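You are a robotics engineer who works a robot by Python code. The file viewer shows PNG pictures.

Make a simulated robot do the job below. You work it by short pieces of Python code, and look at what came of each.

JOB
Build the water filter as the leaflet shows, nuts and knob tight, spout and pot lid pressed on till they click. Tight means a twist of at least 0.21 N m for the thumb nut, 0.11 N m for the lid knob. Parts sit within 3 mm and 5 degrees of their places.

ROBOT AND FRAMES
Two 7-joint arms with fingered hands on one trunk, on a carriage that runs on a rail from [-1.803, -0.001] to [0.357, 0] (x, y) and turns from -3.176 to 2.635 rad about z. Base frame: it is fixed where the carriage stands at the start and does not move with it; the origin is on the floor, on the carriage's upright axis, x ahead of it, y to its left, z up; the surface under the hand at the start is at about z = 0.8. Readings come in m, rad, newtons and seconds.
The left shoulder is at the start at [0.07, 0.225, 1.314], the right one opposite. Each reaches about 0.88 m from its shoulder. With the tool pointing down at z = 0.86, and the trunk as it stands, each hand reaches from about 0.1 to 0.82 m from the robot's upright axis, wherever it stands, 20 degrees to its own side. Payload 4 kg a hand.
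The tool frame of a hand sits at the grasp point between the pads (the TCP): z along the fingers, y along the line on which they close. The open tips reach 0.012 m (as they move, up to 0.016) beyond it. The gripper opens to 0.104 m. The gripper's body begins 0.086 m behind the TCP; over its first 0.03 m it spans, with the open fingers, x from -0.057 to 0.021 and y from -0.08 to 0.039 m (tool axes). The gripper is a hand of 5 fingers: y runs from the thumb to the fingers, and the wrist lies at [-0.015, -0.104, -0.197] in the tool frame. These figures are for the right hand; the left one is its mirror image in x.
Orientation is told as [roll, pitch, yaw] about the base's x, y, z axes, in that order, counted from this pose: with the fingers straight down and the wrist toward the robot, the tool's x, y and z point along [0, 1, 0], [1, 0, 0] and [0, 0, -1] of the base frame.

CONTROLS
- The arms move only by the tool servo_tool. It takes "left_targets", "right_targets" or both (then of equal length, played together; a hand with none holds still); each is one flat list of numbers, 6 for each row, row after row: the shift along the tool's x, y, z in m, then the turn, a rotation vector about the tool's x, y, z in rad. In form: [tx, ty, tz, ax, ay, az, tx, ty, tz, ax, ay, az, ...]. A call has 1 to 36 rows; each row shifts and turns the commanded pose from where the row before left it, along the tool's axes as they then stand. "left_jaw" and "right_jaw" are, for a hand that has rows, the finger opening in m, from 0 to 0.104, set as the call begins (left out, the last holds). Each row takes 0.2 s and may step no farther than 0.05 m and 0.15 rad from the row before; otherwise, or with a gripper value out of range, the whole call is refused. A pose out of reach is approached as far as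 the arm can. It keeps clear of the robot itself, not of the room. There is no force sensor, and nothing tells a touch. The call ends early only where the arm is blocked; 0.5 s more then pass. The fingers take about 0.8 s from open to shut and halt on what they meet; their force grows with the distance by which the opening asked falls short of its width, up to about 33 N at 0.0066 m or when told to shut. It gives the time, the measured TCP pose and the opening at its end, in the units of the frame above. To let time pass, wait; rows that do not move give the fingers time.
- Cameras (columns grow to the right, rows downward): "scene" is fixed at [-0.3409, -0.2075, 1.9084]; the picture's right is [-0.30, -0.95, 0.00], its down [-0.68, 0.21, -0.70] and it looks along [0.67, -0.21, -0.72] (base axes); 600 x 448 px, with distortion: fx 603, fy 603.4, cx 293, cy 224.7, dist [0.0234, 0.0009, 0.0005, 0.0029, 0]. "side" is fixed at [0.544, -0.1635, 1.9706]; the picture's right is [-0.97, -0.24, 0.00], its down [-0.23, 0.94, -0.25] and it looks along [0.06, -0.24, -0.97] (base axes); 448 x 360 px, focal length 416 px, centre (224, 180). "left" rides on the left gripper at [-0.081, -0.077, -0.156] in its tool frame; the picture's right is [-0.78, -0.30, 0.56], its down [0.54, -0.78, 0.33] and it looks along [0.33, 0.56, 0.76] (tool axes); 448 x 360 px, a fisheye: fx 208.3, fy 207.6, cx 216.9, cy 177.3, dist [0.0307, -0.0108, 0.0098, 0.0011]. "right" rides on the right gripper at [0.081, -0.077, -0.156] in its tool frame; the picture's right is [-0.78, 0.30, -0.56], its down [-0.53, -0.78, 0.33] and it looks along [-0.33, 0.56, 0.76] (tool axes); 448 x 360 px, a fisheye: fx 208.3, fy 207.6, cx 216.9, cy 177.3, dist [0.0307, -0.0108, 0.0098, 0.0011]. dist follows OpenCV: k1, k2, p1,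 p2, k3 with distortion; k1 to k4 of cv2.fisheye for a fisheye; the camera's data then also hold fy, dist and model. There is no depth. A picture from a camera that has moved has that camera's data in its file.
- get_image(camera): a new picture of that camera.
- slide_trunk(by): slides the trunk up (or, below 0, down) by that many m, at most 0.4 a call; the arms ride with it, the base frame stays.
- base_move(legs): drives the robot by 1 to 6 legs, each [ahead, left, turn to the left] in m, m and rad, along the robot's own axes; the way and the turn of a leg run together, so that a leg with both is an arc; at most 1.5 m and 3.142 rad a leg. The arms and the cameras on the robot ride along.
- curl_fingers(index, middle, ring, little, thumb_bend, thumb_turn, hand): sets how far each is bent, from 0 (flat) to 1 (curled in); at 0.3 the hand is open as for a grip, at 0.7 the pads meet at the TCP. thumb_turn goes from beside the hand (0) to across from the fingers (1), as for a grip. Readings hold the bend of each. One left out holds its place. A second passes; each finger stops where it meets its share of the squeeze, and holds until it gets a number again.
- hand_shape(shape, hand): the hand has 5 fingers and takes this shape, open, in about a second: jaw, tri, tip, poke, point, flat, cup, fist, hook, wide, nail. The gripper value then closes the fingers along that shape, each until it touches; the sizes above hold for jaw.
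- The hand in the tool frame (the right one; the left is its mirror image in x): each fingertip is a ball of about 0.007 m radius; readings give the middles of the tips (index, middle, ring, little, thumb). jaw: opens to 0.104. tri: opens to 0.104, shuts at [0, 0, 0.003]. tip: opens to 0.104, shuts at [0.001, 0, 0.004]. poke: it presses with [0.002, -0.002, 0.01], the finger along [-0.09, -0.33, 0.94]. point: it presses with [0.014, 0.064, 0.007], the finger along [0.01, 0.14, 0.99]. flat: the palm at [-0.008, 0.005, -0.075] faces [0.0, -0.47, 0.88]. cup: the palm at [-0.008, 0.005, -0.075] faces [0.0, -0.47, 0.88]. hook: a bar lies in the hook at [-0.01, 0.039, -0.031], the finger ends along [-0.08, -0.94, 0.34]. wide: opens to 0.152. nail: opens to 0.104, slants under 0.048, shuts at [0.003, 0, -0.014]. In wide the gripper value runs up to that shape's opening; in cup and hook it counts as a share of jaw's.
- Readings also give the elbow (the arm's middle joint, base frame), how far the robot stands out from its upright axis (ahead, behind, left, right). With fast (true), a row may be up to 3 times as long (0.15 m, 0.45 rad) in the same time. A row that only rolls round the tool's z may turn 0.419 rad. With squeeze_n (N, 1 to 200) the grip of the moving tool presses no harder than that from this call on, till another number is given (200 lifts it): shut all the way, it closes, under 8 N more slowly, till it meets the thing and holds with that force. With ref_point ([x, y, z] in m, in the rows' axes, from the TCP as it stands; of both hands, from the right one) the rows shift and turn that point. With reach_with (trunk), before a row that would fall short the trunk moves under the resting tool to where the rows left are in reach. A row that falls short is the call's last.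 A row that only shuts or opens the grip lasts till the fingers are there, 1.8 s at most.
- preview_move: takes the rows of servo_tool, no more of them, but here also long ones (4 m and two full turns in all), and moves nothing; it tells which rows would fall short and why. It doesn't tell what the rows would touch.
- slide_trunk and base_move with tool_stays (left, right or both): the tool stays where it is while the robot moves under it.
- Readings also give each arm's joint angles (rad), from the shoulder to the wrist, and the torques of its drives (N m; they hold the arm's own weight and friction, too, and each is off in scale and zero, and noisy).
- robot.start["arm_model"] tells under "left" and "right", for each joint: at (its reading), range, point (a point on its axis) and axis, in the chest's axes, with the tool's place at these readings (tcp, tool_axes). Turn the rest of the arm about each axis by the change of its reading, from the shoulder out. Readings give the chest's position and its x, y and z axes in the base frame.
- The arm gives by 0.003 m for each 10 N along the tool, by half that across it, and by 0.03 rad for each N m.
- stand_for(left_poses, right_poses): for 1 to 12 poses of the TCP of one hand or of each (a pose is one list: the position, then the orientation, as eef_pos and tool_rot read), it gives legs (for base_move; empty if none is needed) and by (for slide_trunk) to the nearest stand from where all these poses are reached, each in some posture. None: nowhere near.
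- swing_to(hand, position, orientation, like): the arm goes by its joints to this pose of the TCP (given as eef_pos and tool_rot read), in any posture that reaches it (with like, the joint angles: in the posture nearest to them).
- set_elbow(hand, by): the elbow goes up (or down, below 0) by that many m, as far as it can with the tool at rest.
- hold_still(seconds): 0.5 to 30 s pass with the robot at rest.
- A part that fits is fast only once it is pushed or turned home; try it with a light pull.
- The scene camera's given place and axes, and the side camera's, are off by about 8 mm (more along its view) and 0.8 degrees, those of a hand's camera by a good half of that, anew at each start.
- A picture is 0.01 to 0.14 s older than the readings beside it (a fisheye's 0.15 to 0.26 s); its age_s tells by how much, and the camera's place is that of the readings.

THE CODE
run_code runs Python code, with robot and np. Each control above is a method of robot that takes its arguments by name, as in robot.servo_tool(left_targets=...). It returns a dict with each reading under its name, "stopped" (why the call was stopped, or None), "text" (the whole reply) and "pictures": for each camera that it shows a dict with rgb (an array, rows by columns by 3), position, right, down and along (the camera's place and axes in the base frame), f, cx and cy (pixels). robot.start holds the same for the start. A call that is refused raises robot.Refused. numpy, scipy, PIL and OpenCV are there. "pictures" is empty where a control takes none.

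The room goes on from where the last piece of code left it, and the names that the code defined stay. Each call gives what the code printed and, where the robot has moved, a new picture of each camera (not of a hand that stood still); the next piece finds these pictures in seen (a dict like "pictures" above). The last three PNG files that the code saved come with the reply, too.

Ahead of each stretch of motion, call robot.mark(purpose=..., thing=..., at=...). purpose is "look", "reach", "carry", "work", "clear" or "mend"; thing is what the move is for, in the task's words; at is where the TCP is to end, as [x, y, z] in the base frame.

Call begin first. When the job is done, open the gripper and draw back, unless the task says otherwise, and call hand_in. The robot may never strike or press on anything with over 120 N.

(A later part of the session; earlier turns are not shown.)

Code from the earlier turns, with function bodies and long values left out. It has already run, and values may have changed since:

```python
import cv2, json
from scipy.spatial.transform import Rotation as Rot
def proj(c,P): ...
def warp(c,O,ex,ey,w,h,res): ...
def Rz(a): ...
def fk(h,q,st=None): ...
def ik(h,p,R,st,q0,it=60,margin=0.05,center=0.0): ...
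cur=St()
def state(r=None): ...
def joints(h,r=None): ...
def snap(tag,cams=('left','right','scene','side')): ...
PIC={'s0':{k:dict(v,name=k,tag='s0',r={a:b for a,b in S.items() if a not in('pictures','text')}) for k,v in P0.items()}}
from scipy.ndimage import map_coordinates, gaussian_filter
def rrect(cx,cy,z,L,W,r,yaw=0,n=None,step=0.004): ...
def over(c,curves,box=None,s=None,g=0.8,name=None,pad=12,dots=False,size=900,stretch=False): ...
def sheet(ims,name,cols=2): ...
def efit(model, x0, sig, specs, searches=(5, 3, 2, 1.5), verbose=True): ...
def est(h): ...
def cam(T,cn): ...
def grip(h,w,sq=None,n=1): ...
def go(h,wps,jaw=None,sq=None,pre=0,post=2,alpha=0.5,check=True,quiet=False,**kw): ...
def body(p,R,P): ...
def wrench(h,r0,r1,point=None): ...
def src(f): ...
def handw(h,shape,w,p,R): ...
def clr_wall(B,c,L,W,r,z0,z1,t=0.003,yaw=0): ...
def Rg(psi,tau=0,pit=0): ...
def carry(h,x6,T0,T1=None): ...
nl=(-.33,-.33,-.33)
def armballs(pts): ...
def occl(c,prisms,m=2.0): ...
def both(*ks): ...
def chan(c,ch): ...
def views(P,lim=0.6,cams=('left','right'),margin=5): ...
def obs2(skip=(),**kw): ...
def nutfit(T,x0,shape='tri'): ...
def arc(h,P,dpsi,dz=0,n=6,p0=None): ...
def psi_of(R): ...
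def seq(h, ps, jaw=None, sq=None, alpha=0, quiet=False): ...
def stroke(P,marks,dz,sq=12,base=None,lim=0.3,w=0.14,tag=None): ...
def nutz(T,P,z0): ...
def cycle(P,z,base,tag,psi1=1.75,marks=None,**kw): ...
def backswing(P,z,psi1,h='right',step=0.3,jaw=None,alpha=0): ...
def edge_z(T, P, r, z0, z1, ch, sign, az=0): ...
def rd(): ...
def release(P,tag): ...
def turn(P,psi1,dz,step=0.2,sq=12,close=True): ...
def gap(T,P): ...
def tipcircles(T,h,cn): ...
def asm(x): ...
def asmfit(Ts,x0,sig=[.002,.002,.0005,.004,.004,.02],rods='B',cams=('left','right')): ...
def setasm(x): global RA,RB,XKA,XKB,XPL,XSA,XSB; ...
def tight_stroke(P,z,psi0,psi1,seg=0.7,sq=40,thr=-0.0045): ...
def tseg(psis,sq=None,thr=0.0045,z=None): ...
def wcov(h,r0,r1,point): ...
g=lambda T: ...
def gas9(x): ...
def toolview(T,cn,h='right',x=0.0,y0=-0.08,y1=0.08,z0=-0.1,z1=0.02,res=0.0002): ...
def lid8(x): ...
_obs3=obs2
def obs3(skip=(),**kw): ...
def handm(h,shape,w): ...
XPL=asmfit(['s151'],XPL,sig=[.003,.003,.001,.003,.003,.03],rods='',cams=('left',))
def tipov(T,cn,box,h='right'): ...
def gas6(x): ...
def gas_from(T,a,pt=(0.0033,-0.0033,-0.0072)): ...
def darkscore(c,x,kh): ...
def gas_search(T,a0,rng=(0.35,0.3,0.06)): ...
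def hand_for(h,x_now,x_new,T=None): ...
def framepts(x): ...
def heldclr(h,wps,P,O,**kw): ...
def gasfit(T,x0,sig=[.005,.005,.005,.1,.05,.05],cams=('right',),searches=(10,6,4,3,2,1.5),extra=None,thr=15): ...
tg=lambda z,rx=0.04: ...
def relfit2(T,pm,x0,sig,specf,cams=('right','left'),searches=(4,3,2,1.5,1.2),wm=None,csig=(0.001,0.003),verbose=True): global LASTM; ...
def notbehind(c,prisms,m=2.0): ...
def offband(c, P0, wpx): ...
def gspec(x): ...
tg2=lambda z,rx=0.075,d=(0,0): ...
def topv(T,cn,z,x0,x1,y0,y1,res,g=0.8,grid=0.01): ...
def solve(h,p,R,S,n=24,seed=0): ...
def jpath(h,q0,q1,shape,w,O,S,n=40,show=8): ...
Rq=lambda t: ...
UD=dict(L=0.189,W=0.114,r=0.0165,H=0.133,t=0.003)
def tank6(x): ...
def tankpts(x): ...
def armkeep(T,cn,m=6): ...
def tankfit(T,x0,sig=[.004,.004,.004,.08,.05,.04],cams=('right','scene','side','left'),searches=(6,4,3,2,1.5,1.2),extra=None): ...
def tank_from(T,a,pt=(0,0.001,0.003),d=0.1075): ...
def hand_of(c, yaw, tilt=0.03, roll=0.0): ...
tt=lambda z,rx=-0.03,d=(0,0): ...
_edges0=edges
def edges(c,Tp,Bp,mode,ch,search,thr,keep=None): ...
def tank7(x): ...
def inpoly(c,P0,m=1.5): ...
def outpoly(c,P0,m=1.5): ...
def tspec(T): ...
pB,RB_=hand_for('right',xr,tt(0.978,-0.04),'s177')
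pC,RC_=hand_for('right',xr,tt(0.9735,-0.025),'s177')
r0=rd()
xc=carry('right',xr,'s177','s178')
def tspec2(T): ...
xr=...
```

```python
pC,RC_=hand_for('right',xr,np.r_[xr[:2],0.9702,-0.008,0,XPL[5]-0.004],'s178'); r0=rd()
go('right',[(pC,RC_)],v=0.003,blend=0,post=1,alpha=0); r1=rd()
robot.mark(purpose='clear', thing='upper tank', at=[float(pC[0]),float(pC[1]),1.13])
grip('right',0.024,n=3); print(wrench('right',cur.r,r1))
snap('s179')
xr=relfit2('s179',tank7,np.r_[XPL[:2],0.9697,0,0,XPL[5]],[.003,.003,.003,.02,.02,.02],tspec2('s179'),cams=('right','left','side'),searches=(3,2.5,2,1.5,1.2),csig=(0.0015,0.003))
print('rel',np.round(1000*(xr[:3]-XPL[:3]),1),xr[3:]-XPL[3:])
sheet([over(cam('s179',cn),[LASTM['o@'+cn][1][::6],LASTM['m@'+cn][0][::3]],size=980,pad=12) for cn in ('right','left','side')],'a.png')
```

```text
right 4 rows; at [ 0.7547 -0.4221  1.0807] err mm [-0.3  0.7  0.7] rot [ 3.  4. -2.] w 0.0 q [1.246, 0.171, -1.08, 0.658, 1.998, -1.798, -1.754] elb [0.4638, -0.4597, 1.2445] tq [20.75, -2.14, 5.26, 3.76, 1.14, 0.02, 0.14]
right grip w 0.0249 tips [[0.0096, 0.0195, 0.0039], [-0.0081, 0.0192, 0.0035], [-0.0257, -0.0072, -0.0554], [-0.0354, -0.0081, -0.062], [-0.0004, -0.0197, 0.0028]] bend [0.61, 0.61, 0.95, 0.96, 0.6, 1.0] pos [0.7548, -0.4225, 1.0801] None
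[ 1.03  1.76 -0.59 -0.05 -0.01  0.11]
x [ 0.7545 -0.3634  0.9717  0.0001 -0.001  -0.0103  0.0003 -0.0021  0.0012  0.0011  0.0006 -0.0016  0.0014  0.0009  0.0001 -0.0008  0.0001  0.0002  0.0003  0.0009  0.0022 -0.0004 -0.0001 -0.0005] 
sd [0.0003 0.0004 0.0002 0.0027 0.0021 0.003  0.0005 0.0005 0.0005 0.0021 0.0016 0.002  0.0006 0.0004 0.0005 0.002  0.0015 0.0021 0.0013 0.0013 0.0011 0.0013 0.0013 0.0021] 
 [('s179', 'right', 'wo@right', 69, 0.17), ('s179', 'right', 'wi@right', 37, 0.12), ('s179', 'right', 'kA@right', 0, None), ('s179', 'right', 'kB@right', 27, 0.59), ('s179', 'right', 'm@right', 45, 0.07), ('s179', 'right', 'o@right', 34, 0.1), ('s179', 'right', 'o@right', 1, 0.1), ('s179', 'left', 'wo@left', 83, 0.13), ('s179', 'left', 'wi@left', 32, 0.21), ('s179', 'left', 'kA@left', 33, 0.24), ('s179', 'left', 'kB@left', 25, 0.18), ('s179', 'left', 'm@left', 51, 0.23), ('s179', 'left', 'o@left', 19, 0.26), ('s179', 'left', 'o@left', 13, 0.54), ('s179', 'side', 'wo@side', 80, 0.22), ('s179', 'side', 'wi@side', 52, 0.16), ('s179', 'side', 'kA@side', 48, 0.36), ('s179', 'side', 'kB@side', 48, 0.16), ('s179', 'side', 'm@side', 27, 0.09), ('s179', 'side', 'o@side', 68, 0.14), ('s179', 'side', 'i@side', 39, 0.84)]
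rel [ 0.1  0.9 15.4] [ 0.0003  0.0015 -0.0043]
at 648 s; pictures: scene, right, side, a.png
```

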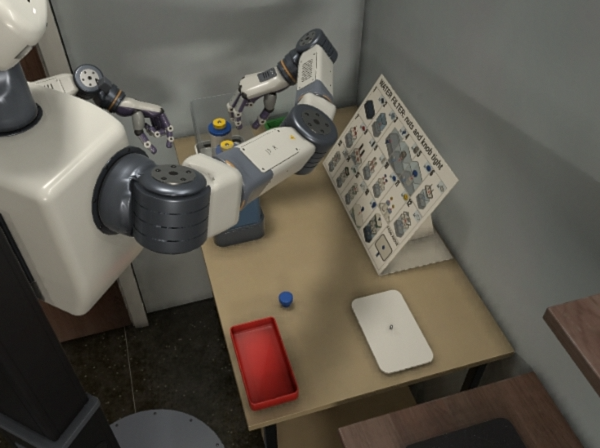

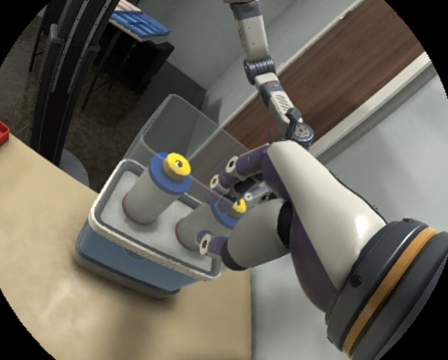

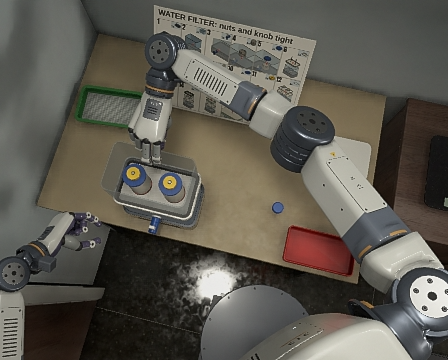

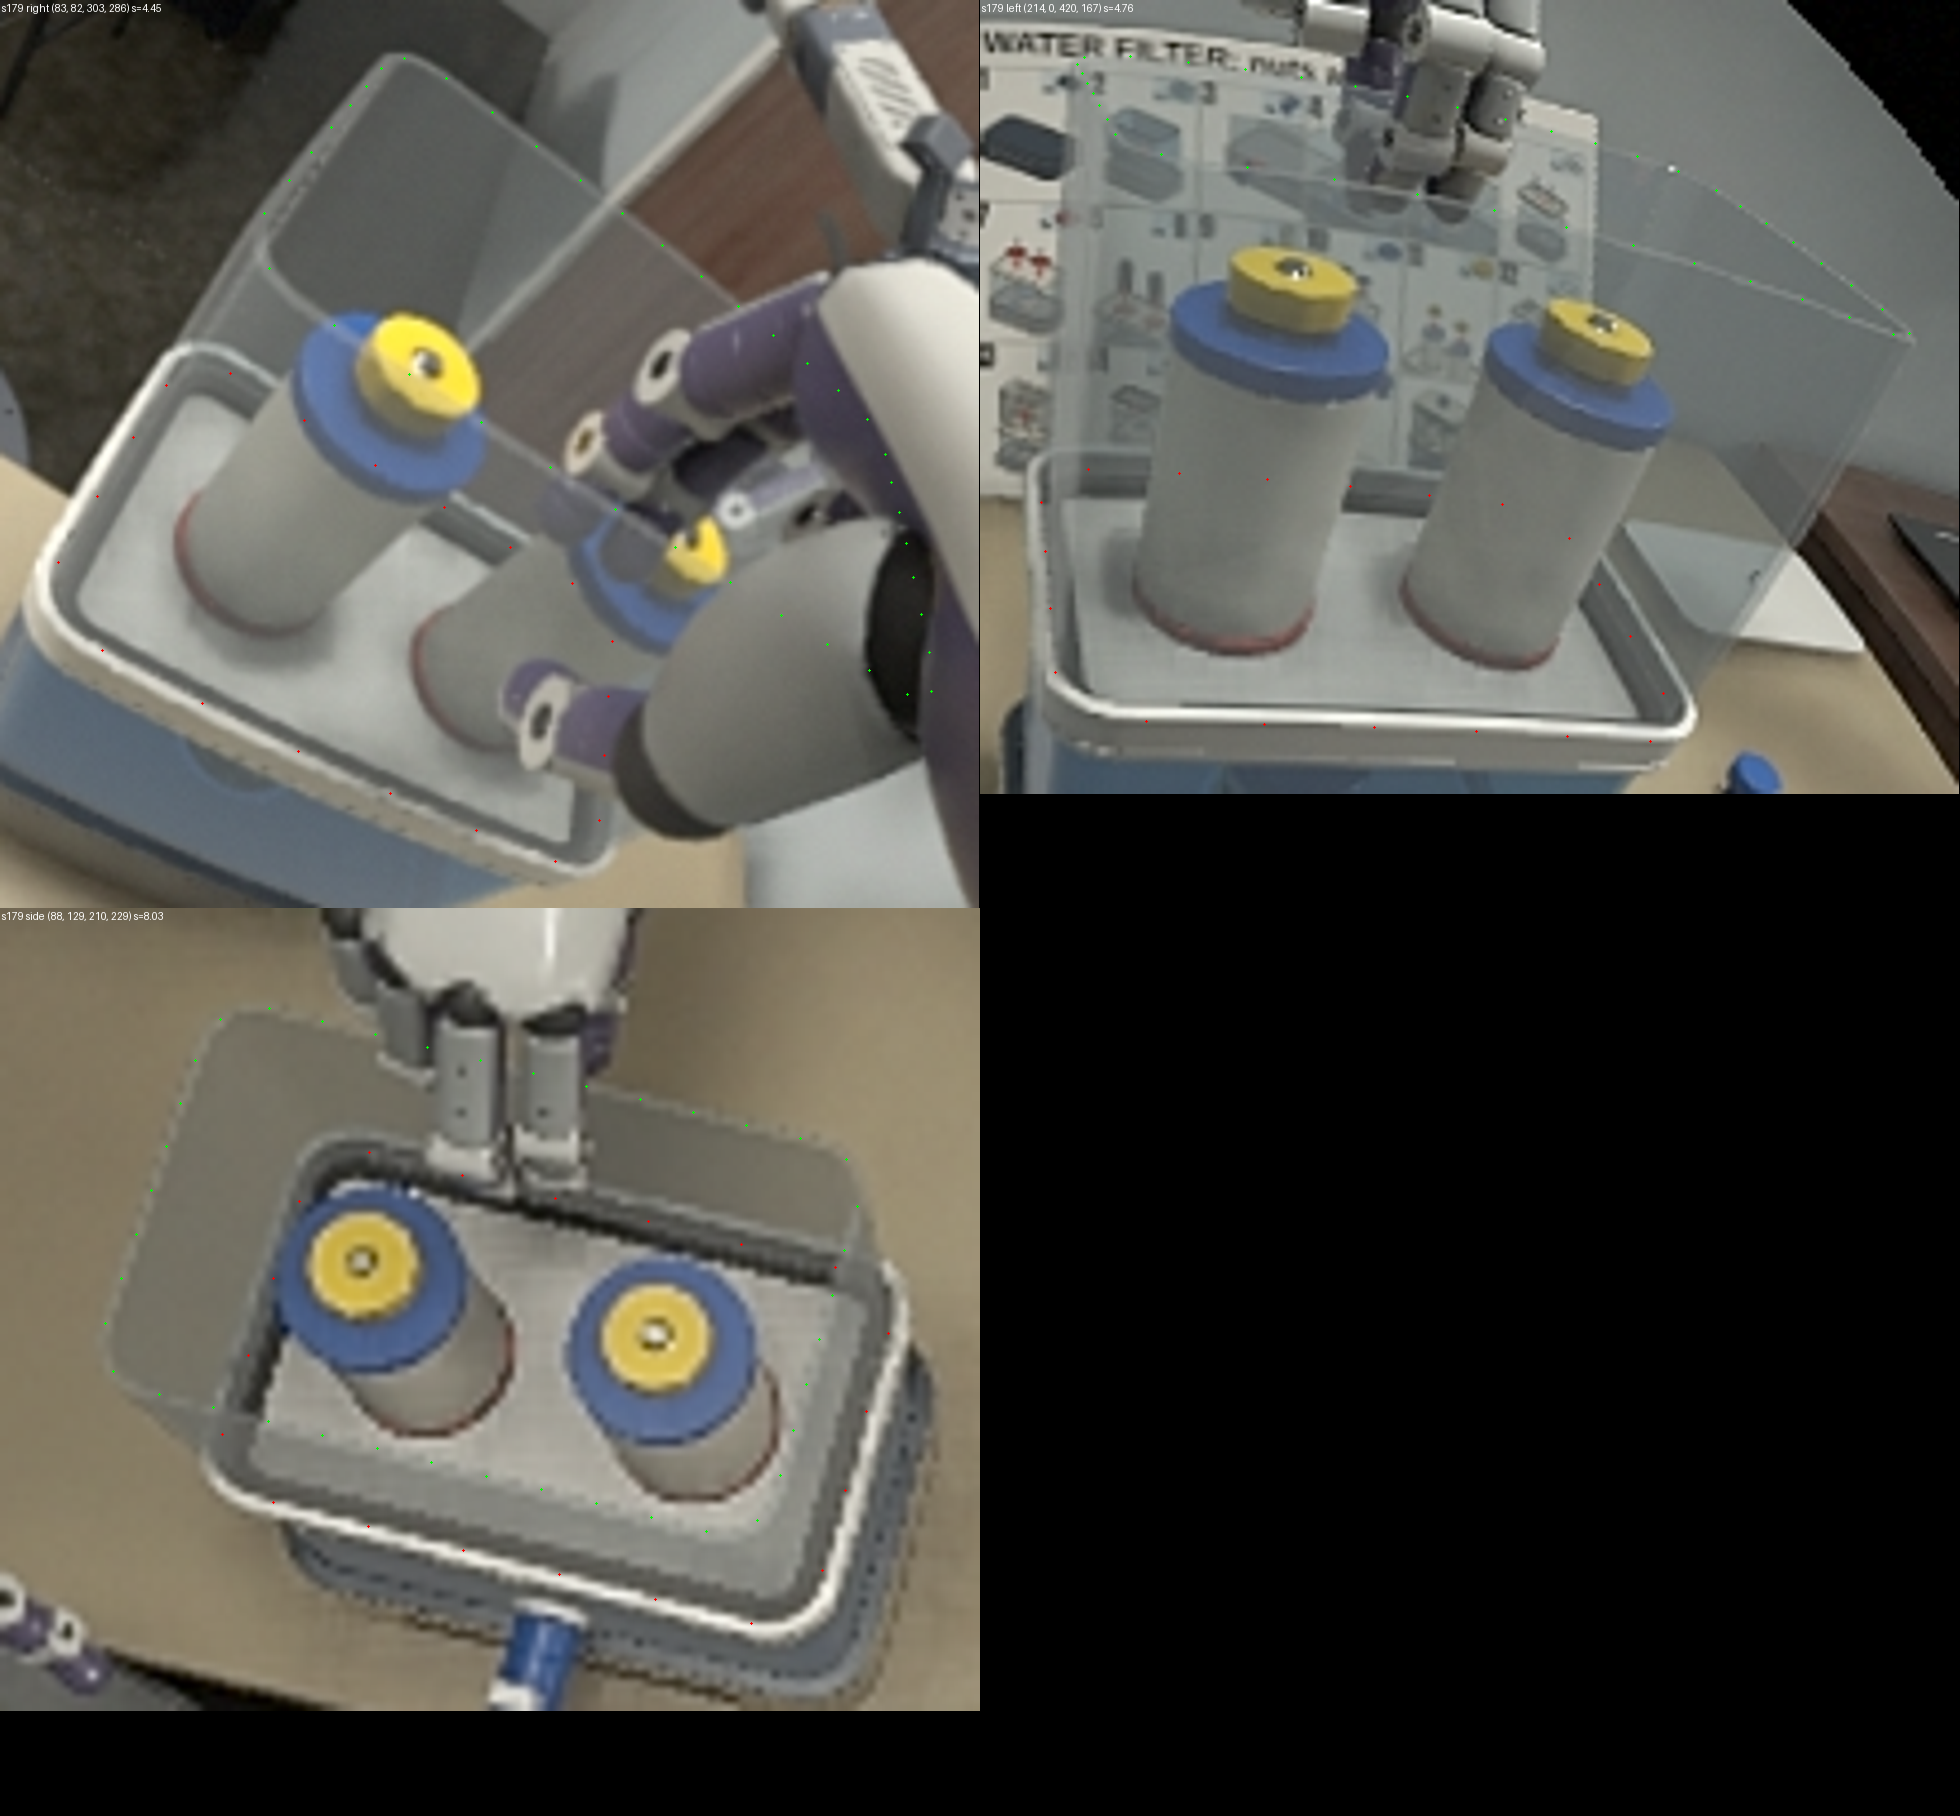

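```python
XUF=xr.copy()
x0=np.r_[XPL[:2],0.9655,0,0,XPL[5]]; W=asm(XPL)
def gs2(c,kh):
    ks=both(kh,occl(c,[W[k] for k in('sA','sB','kA','kB')],2),inpoly(c,W['wi'][0],1.0))
    return [('i','topnear','lum',12,ks),('ib','topfar','lum',12,ks),('wo','top','lum',8,both(kh,occl(c,[W[k] for k in('sA','sB','kA','kB')],2))),('wi','top',nl,8,both(kh,occl(c,[W[k] for k in('sA','sB','kA','kB')],2)))]
for T,cams in (('s171',('right','left')),('s172',('left',))):
    xg_=relfit2(T,gas6,x0,[.002,.002,.003,.01,.01,.02],gs2,cams=cams,searches=(3,2,1.5,1.2),verbose=False); print(T,np.round(1000*(xg_[:3]-XPL[:3]),1),xg_[3:])
def sv(x): # cx,cy,yaw,L,W,r,ztop,flange thickness, flange width, basket inset, zbot
    R=Rz(x[2]); o=np.array([x[0],x[1],0]); L,W_,r,zt,ft,fw,bi,zb=x[3:11]; f=lambda z,k:body(o,R,rrect(0,0,z,L-2*k,W_-2*k,max(r-k,0.002)))
    return {'o':(f(zt,0),f(zt-ft,0)),'i':(f(zt,fw),f(zt-0.01,fw)),'k':(f(zt-ft,bi),f(zb,bi)),'kb':(f(zb+0.0005,bi),f(zb,bi))}
SV=np.array([0.996,-0.614,0.0,0.194,0.118,0.019,0.825,0.003,0.0105,0.007,0.8015]); M=sv(SV)
print(views(M['o'][0],lim=0.6)[:20])
sheet([over(cam(T,cn),[M['o'][0][::2],M['i'][0][::2],M['kb'][0][::2]],size=950,pad=12) for T,cn in (('s51','left'),('s72','right'),('s172','left'),('s162','right'))],'a.png')
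```

```text
s171 [ 0.8 -0.2  9.3] [-0.0015 -0.0002 -0.    ]
s172 [ 0.7 -1.5  8.9] [ 0.0042  0.0013 -0.0039]
[(0.91, 0.24, 53, 's10', 'left'), (1.0, 0.27, 57, 's11', 'left'), (0.95, 0.3, 54, 's4', 'left'), (1.0, 0.33, 48, 's51', 'left'), (1.0, 0.33, 48, 's52', 'left'), (1.0, 0.35, 47, 's50', 'left'), (1.0, 0.42, 21, 's18', 'left'), (1.0, 0.43, 23, 's34', 'left'), (1.0, 0.43, 28, 's72', 'right'), (1.0, 0.44, 46, 's7', 'left'), (1.0, 0.44, 46, 's8', 'left'), (1.0, 0.44, 46, 's9', 'left'), (1.0, 0.44, 27, 's33', 'left'), (1.0, 0.44, 31, 's73', 'right'), (1.0, 0.45, 45, 's12', 'left'), (1.0, 0.45, 45, 's13', 'left'), (1.0, 0.45, 31, 's70', 'right'), (1.0, 0.45, 31, 's71', 'right'), (1.0, 0.52, 22, 's88', 'right'), (1.0, 0.52, 16, 's162', 'right')]
at 648 s; pictures: a.png
```

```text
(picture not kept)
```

```python
def svspecs(L):
    sp=[]
    for T,cn in L:
        c=cam(T,cn); kh=armkeep(T,cn,4); Mk=sv(SV0)
        outk=outpoly(c,hull3(c,Mk['k']),1.0); outo=outpoly(c,hull3(c,Mk['o']),1.5)
        sp+=[(c,'o','sil','gn',8,both(kh,outk)),(c,'i','topnear','-gn',8,both(kh,inpoly(c,Mk['kb'][0],3))),(c,'i','topfar',nl,4,kh),(c,'k','sil','gn',8,both(kh,outo))]
    return sp
def hull3(c,pr):
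    V=np.vstack(pr); q=np.float32(proj(c,V)); idx=cv2.convexHull(q,returnPoints=False).ravel(); return V[idx]
SV0=np.array([0.997,-0.602,0.07,0.194,0.118,0.019,0.825,0.003,0.0105,0.007,0.8015])
L_=[('s51','left'),('s52','left'),('s72','right'),('s73','right'),('s172','left'),('s162','right'),('s163','right'),('s150','right'),('s161','right')]
for it in range(2):
    SV0=efit(sv,SV0,[.005,.005,.05,.004,.004,.004,.003,.002,.003,.003,.0005],svspecs(L_),searches=(5,3,2,1.5) if it==0 else (2,1.5,1.2),verbose=it==1)
M=sv(SV0)
sheet([over(cam(T,cn),[M['o'][0][::2],M['i'][0][::2],M['kb'][0][::2]],size=950,pad=12) for T,cn in (('s51','left'),('s72','right'),('s172','left'),('s162','right'))],'a.png')
```

```text
x [ 0.996  -0.6039  0.0878  0.1936  0.1188  0.019   0.8241  0.0025  0.0083  0.0082  0.8017] 
sd [0.0001 0.0001 0.0014 0.0002 0.0003 0.0005 0.0001 0.0007 0.0001 0.0003 0.0003] 
 [('s51', 'left', 'o', 88, 0.13), ('s51', 'left', 'i', 31, 0.17), ('s51', 'left', 'i', 81, 0.15), ('s51', 'left', 'k', 0, None), ('s52', 'left', 'o', 88, 0.09), ('s52', 'left', 'i', 31, 0.1), ('s52', 'left', 'i', 82, 0.14), ('s52', 'left', 'k', 0, None), ('s72', 'right', 'o', 70, 0.19), ('s72', 'right', 'i', 42, 0.17), ('s72', 'right', 'i', 62, 0.36), ('s72', 'right', 'k', 28, 0.2), ('s73', 'right', 'o', 69, 0.48), ('s73', 'right', 'i', 43, 0.55), ('s73', 'right', 'i', 62, 0.24), ('s73', 'right', 'k', 30, 0.48), ('s172', 'left', 'o', 85, 0.16), ('s172', 'left', 'i', 30, 0.15), ('s172', 'left', 'i', 80, 0.28), ('s172', 'left', 'k', 42, 0.14), ('s162', 'right', 'o', 70, 0.37), ('s162', 'right', 'i', 31, 0.15), ('s162', 'right', 'i', 61, 0.3), ('s162', 'right', 'k', 51, 0.16), ('s163', 'right', 'o', 69, 0.43), ('s163', 'right', 'i', 29, 0.11), ('s163', 'right', 'i', 61, 0.29), ('s163', 'right', 'k', 60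, 0.11), ('s150', 'right', 'o', 85, 0.3), ('s150', 'right', 'i', 31, 0.13), ('s150', 'right', 'i', 62, 0.19), ('s150', 'right', 'k', 36, 0.07), ('s161', 'right', 'o', 86, 0.3), ('s161', 'right', 'i', 32, 0.29), ('s161', 'right', 'i', 62, 0.22), ('s161', 'right', 'k', 0, None)]
at 648 s; pictures: a.png
```

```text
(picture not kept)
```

```python
from PIL import Image
o=snap('s180')
ims=[Image.fromarray(o[c]['rgb']) for c in ('scene','side')]
W=Image.new('RGB',(1200,896+720))
W.paste(ims[0].resize((1200,896),Image.LANCZOS),(0,0)); W.paste(ims[1].resize((896,720),Image.LANCZOS),(0,896))
W.save('a.png')
W=Image.new('RGB',(1792,720))
for i,c in enumerate(('left','right')): W.paste(Image.fromarray(o[c]['rgb']).resize((896,720),Image.LANCZOS),(896*i,0))
W.save('b.png')
print(state()); print(joints('left'),joints('right'))
print([k for k in PIC.keys()][:12])
```

```text
(0.3533, -0.75, 1.3436)
[ 0.604  0.86  -0.808  1.525  1.749 -0.923 -0.159] [ 1.244  0.171 -1.08   0.658  1.998 -1.796 -1.756]
['s0', 's1', 's2', 's3', 's4', 's5', 's6', 's7', 's8', 's9', 's10', 's11']
at 648 s; pictures: a.png, b.png
```

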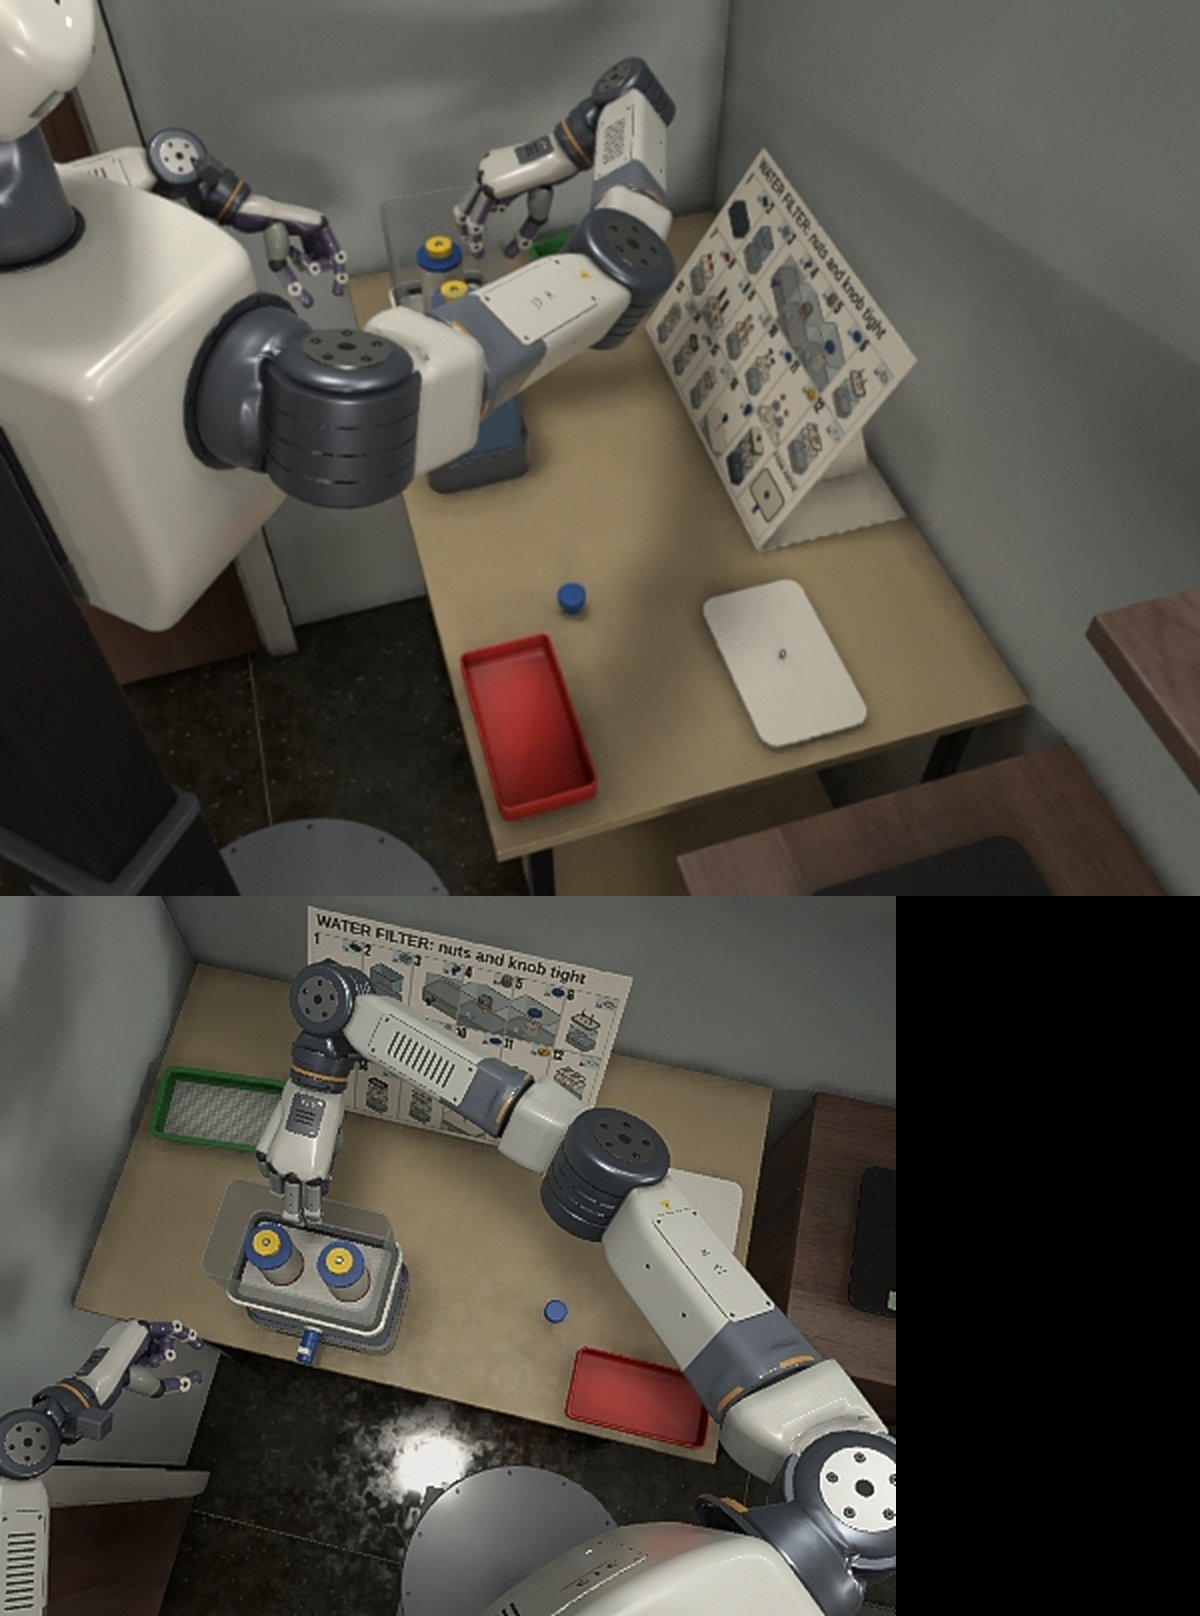

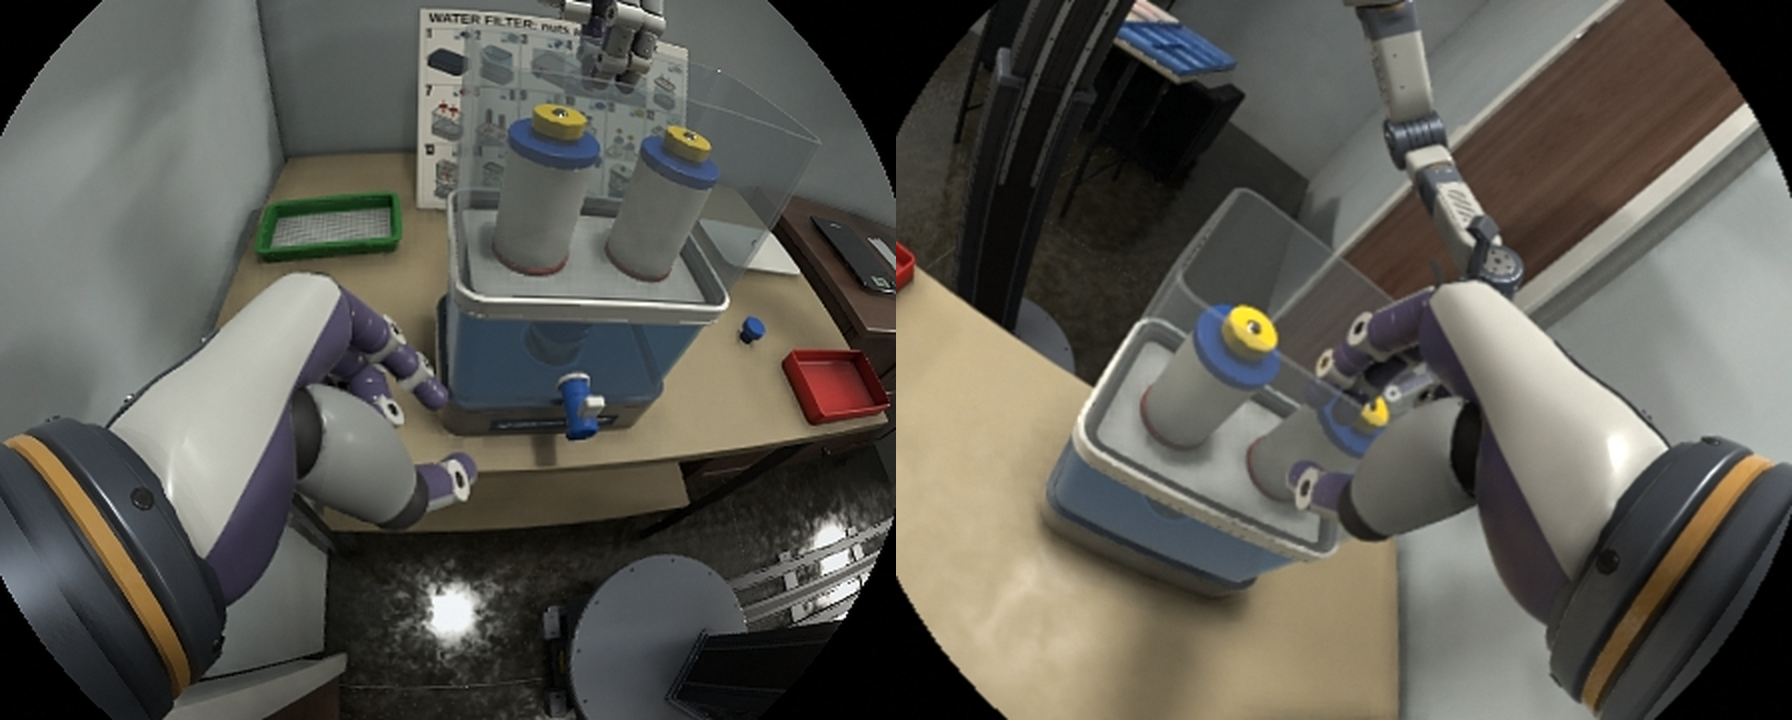

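```python
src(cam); 
import inspect
# leaflet plane: foot y -0.653 z 0.8015, top y -0.803 z 1.065
def leaf(T,cn,res=0.0003,v0=0.0,v1=1.0):
    c=cam(T,cn); o=np.array([0.885,-0.803,1.065]); u=np.array([-1.,0,0]); v=np.array([0,0.15,-0.2635]); L=np.linalg.norm(v); v/=L
    return Image.fromarray(warp(c,o+v*L*v0,u,v,int(0.44/res),int(L*(v1-v0+0.03)/res),res))
# find pictures nearest to the leaflet's bottom row
cand=[]
for T in PIC:
    for cn in ('left','right'):
        if cn in PIC[T]:
            try: c=cam(T,cn)
            except Exception as e: continue
            P=np.array([0.62,-0.672,0.835]); d=P-c['position']; L=np.linalg.norm(d); ca=d@c['along']/L
            if ca>0.75: cand.append((round(L/max(0.2,(-d/L)@np.array([0,0.87,0.495])),3),T,cn,round(ca,2)))
print(sorted(cand)[:20])
```

```text
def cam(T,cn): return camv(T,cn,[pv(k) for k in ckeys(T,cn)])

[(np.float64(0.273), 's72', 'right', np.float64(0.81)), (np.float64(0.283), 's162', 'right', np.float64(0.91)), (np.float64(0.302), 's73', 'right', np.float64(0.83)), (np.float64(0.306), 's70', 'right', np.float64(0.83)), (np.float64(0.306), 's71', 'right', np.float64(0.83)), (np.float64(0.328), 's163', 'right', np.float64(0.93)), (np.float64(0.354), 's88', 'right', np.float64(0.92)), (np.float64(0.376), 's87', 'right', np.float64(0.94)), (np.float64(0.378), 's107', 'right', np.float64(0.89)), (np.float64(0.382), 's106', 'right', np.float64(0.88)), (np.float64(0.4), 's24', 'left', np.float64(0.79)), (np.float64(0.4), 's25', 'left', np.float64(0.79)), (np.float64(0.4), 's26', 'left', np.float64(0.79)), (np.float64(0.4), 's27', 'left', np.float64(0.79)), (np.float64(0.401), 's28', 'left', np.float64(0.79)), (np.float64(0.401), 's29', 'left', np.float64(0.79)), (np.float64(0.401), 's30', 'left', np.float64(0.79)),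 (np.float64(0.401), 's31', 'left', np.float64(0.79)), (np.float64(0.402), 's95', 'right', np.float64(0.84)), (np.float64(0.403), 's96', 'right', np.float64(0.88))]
at 648 s; pictures: none, as the robot has not moved
```

```python
ims=[leaf(T,cn,0.0003,0.7,1.0) for T,cn in (('s72','right'),('s162','right'),('s163','right'),('s0','side'),('s0','scene'))]
sheet(ims,'a.png',cols=1)
leaf('s0','side',0.0003).save('b.png')
```

```text
at 648 s; pictures: a.png, b.png
```

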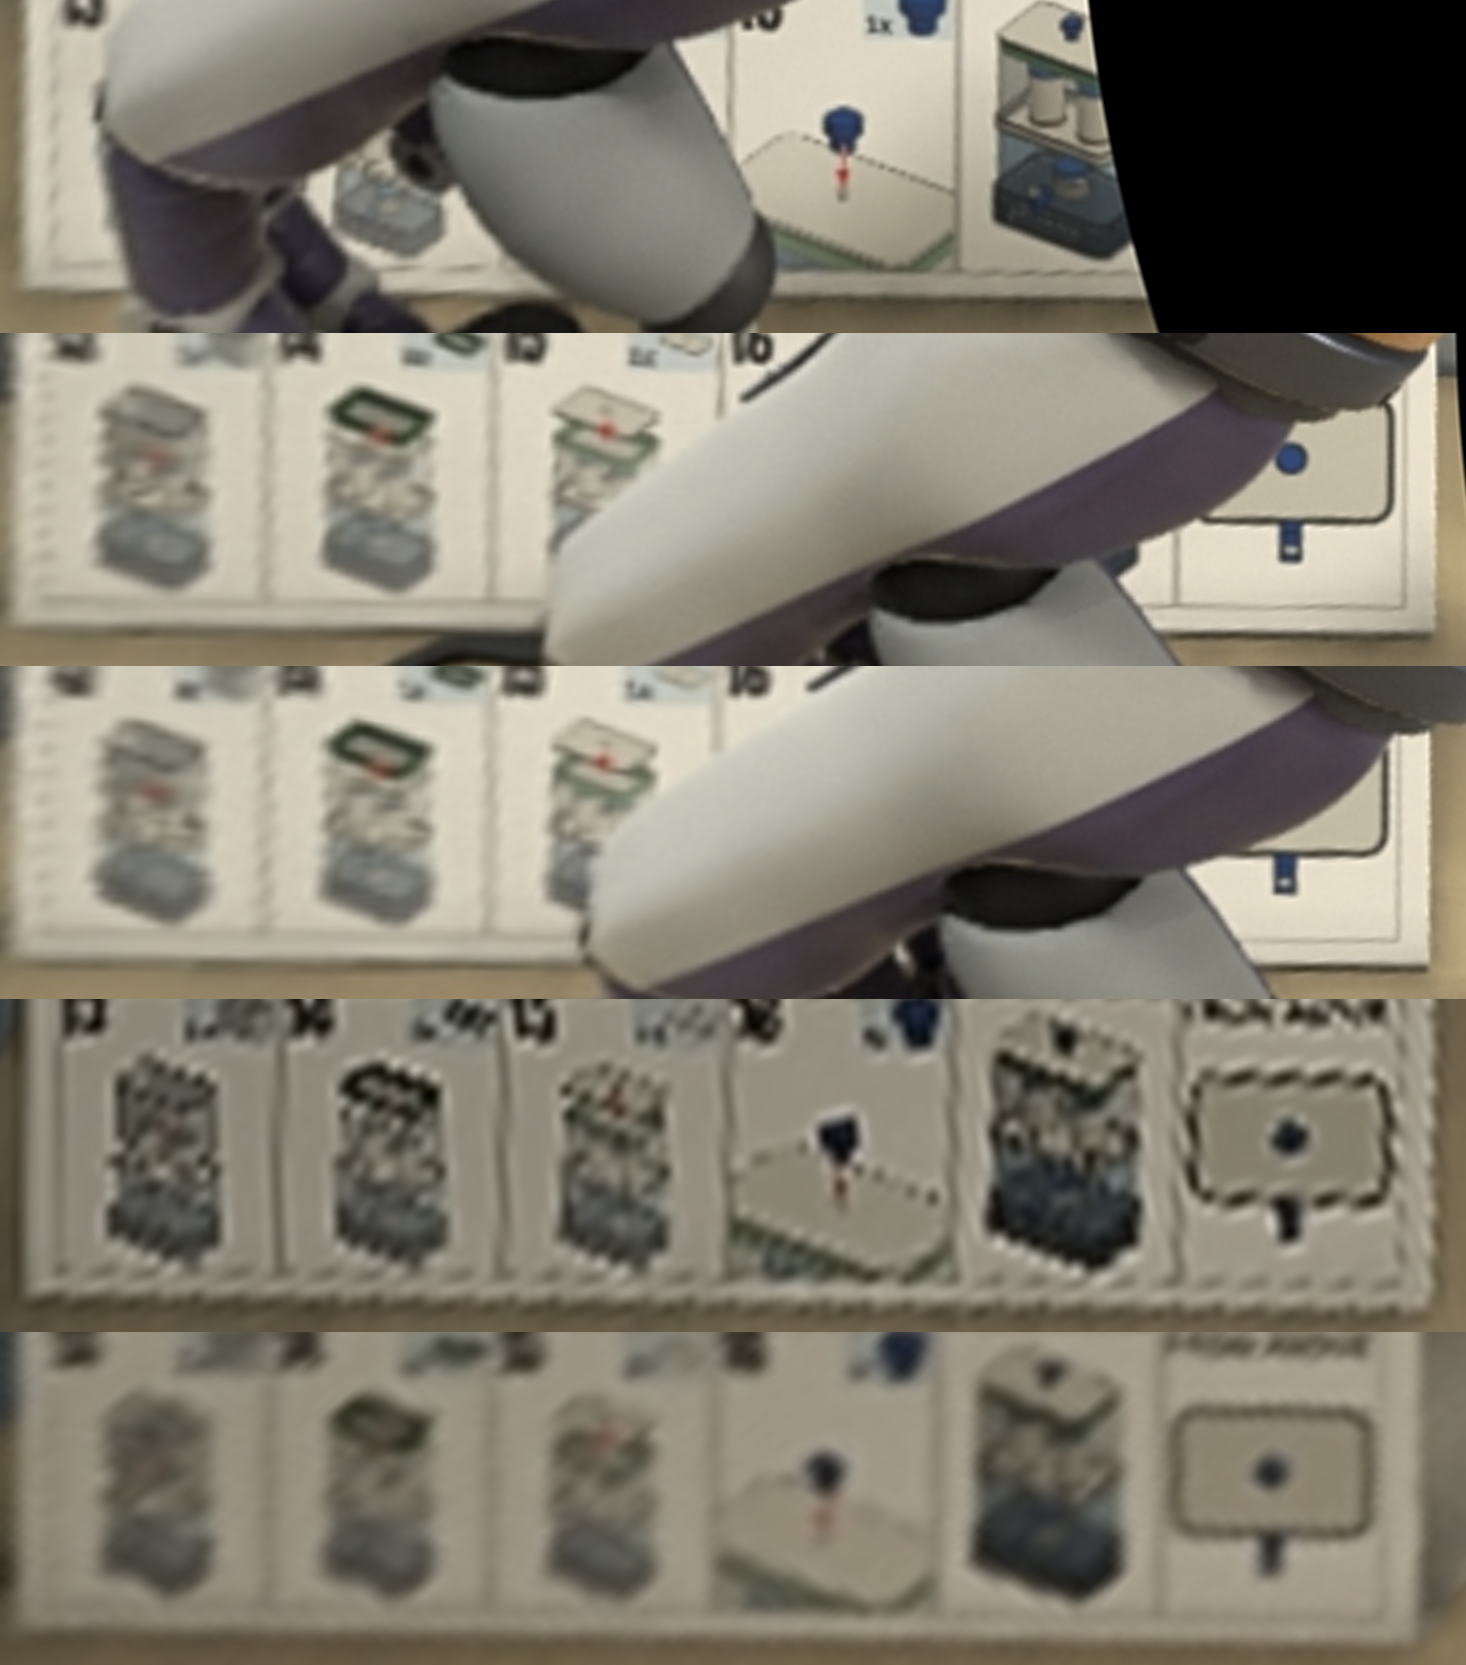

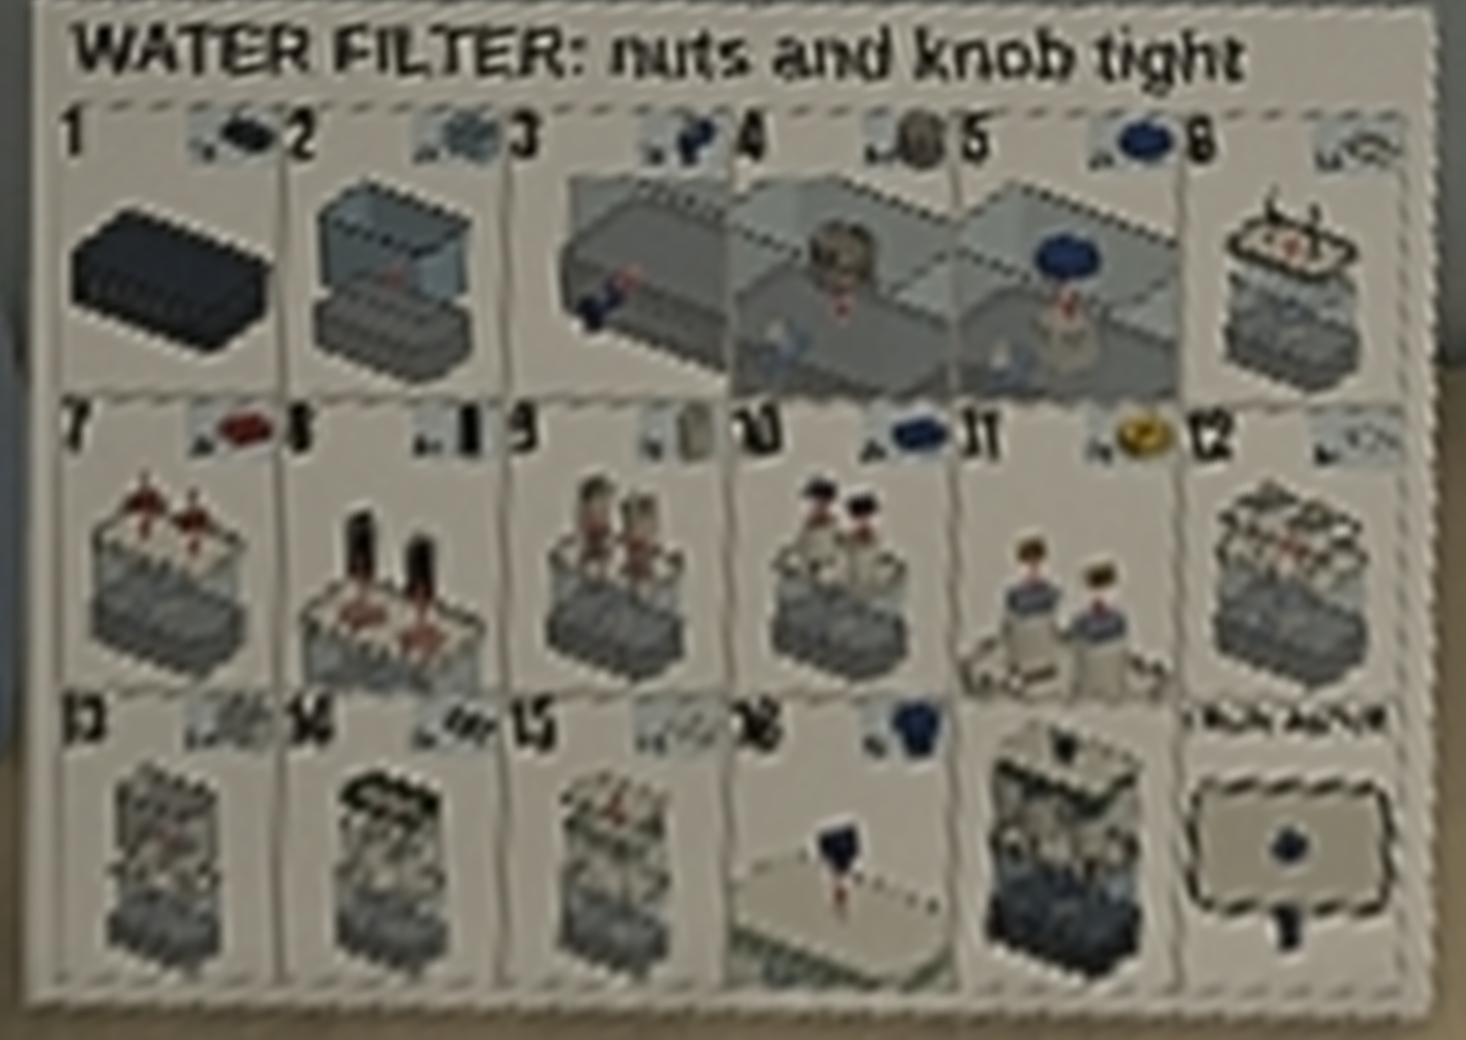

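```python
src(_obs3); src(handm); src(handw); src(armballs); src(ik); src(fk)
O=obs3(); print(list(O.keys()))
print(robot.start['arm_model']['right']['range'], robot.start['arm_model']['left']['range'])
print(robot.start['chest position'])
```

```text
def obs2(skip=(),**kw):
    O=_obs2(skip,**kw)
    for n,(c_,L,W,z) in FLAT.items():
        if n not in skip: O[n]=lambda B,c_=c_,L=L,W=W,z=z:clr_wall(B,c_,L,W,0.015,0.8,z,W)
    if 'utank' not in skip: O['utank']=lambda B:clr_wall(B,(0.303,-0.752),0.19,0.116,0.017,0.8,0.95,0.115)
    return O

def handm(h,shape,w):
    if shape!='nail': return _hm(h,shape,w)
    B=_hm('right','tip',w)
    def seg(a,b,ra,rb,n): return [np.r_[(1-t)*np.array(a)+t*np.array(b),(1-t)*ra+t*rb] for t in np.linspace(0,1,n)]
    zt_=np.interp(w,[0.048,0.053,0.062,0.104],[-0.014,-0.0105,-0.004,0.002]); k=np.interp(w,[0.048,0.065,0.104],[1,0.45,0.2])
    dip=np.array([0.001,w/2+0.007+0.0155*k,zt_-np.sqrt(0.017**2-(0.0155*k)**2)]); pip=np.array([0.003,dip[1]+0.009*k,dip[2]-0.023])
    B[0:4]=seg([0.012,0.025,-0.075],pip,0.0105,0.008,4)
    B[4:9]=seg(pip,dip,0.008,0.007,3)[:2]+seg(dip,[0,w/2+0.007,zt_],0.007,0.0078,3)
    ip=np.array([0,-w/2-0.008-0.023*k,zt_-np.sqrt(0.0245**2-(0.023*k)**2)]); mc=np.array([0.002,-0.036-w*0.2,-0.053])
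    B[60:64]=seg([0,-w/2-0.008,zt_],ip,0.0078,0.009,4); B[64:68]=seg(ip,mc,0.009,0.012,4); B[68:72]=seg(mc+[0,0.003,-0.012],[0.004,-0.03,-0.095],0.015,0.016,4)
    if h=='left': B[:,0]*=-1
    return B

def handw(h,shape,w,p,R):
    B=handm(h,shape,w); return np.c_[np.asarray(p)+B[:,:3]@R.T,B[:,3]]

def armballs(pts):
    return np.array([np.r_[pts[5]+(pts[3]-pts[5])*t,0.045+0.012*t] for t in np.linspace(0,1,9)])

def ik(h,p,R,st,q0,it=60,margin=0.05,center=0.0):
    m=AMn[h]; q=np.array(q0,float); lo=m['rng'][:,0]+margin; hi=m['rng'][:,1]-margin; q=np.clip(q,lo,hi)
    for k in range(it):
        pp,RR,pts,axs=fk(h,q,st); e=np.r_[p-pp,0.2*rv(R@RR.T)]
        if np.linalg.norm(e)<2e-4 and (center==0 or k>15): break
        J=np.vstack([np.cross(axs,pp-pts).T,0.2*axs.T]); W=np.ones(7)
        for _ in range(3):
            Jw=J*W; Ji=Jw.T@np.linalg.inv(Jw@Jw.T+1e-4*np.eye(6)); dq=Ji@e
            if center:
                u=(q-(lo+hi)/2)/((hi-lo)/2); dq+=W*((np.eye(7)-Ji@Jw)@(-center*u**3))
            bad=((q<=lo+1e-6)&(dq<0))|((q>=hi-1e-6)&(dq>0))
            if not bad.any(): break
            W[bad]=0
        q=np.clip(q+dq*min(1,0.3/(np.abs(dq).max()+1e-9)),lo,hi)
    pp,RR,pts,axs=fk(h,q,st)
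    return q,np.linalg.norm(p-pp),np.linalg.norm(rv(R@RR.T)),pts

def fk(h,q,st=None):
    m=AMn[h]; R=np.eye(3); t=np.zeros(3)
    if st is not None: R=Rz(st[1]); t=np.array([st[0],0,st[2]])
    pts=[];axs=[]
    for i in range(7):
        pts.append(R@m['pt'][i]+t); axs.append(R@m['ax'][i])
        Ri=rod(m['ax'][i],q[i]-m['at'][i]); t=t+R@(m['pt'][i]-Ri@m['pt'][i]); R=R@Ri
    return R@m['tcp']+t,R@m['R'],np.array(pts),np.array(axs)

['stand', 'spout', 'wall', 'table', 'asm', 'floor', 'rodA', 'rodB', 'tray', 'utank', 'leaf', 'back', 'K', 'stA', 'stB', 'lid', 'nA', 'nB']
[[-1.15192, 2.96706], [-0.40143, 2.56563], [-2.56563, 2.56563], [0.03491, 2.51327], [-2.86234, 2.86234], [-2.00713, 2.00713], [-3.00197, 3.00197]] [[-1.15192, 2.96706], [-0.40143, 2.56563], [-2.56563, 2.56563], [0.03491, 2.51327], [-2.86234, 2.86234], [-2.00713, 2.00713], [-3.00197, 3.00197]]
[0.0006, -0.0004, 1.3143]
at 648 s; pictures: none, as the robot has not moved
```

```python
def obs4(skip=()):
    O=obs3(skip=('utank',)+tuple(skip))
    O['utank']=lambda B:clr_wall(B,XUF[:2],0.189,0.114,0.0165,0.97,1.105,0.003)
    if 'sieve' not in skip: O['sieve']=lambda B:clr_wall(B,SV0[:2],0.1936,0.1188,0.019,0.8,0.824,0.0095,SV0[2])
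    return O
def armb2(pts):
    return np.vstack([armballs(pts),[np.r_[pts[3]+(pts[1]-pts[3])*t,0.06] for t in np.linspace(0.15,0.8,5)]])
O=obs4(('sieve',))
def best(h,p,R,S,shape='tri',w=0.03,O=O,n=10,ign=('table',)):
    out=[]
    for m,q,e in solve(h,p,R,S,n=n):
        pts=fk(h,np.array(q),S)[2]; B=np.vstack([handw(h,shape,w,p,R),armb2(pts)])
        c={k:float(f(B).min()) for k,f in O.items() if k not in ign}; k=min(c,key=c.get)
        out.append((round(c[k],3),k,m,q,e))
    return sorted(out,reverse=True)
c=np.r_[SV0[:2],0.826]; Ry_=Rz(SV0[2])
pe=c+Ry_@[-0.092,0,0]; pf=c+Ry_@[0,0.0547,0]
for cz in (1.3436,1.25):
    for hd in (-0.75,-0.5,-0.25,0,0.25):
        S=(0.3533,hd,cz)
        for pit in (0,0.2):
            b=best('right',pe,Rg(0.088,0,pit),S); print('R end',S,pit,b[:1])
```

```text
R end (0.3533, -0.75, 1.3436) 0 []
R end (0.3533, -0.75, 1.3436) 0.2 []
R end (0.3533, -0.5, 1.3436) 0 []
R end (0.3533, -0.5, 1.3436) 0.2 []
R end (0.3533, -0.25, 1.3436) 0 []
R end (0.3533, -0.25, 1.3436) 0.2 []
R end (0.3533, 0, 1.3436) 0 [(0.036, 'leaf', 0.55, [0.61, 0.91, -0.8, 0.58, 1.91, -0.63, -0.99], [0.56, -0.49, 1.17])]
R end (0.3533, 0, 1.3436) 0.2 [(0.038, 'leaf', 0.2, [1.08, 0.77, -2.37, 0.3, 0.02, 0.69, 2.02], [0.64, -0.45, 1.21])]
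R end (0.3533, 0.25, 1.3436) 0 [(0.036, 'leaf', 0.7, [-0.03, 0.94, 0.19, 0.73, -1.56, 0.75, 2.17], [0.56, -0.47, 1.15])]
R end (0.3533, 0.25, 1.3436) 0.2 [(0.038, 'leaf', 0.57, [0.87, 1.19, -1.96, 0.6, -0.13, 0.56, 1.96], [0.65, -0.47, 1.25])]
R end (0.3533, -0.75, 1.25) 0 []
R end (0.3533, -0.75, 1.25) 0.2 []
R end (0.3533, -0.5, 1.25) 0 []
R end (0.3533, -0.5, 1.25) 0.2 []
R end (0.3533, -0.25, 1.25) 0 [(0.036, 'leaf', 0.66, [1.04, 0.78, -1.24, 0.7, 1.79, -0.7, -0.7], [0.53, -0.51, 1.13])]
R end (0.3533, -0.25, 1.25) 0.2 [(0.038, 'utank', 0.36, [1.16, 0.6, -1.32, 0.39, 1.73, -0.91, -0.71], [0.58, -0.47, 1.14])]
R end (0.3533, 0, 1.25) 0 [(0.036, 'leaf', 0.93, [0.63, 1.17, -0.89, 0.97, 1.8, -0.64, -0.62], [0.52, -0.53, 1.14])]
R end (0.3533, 0, 1.25) 0.2 [(0.038, 'leaf', 0.79, [0.82, 1.07, -0.98, 0.82, 1.62, -0.88, -0.53], [0.56, -0.52, 1.14])]
R end (0.3533, 0.25, 1.25) 0 [(0.036, 'leaf', 1.03, [0.33, 1.54, -1.14, 1.07, -0.33, 0.39, 1.98], [0.58, -0.52, 1.22])]
R end (0.3533, 0.25, 1.25) 0.2 [(0.038, 'leaf', 0.91, [-0.04, 1.03, 0.34, 0.96, 1.21, -1.1, -0.59], [0.56, -0.48, 1.08])]
at 648 s; pictures: none, as the robot has not moved
```

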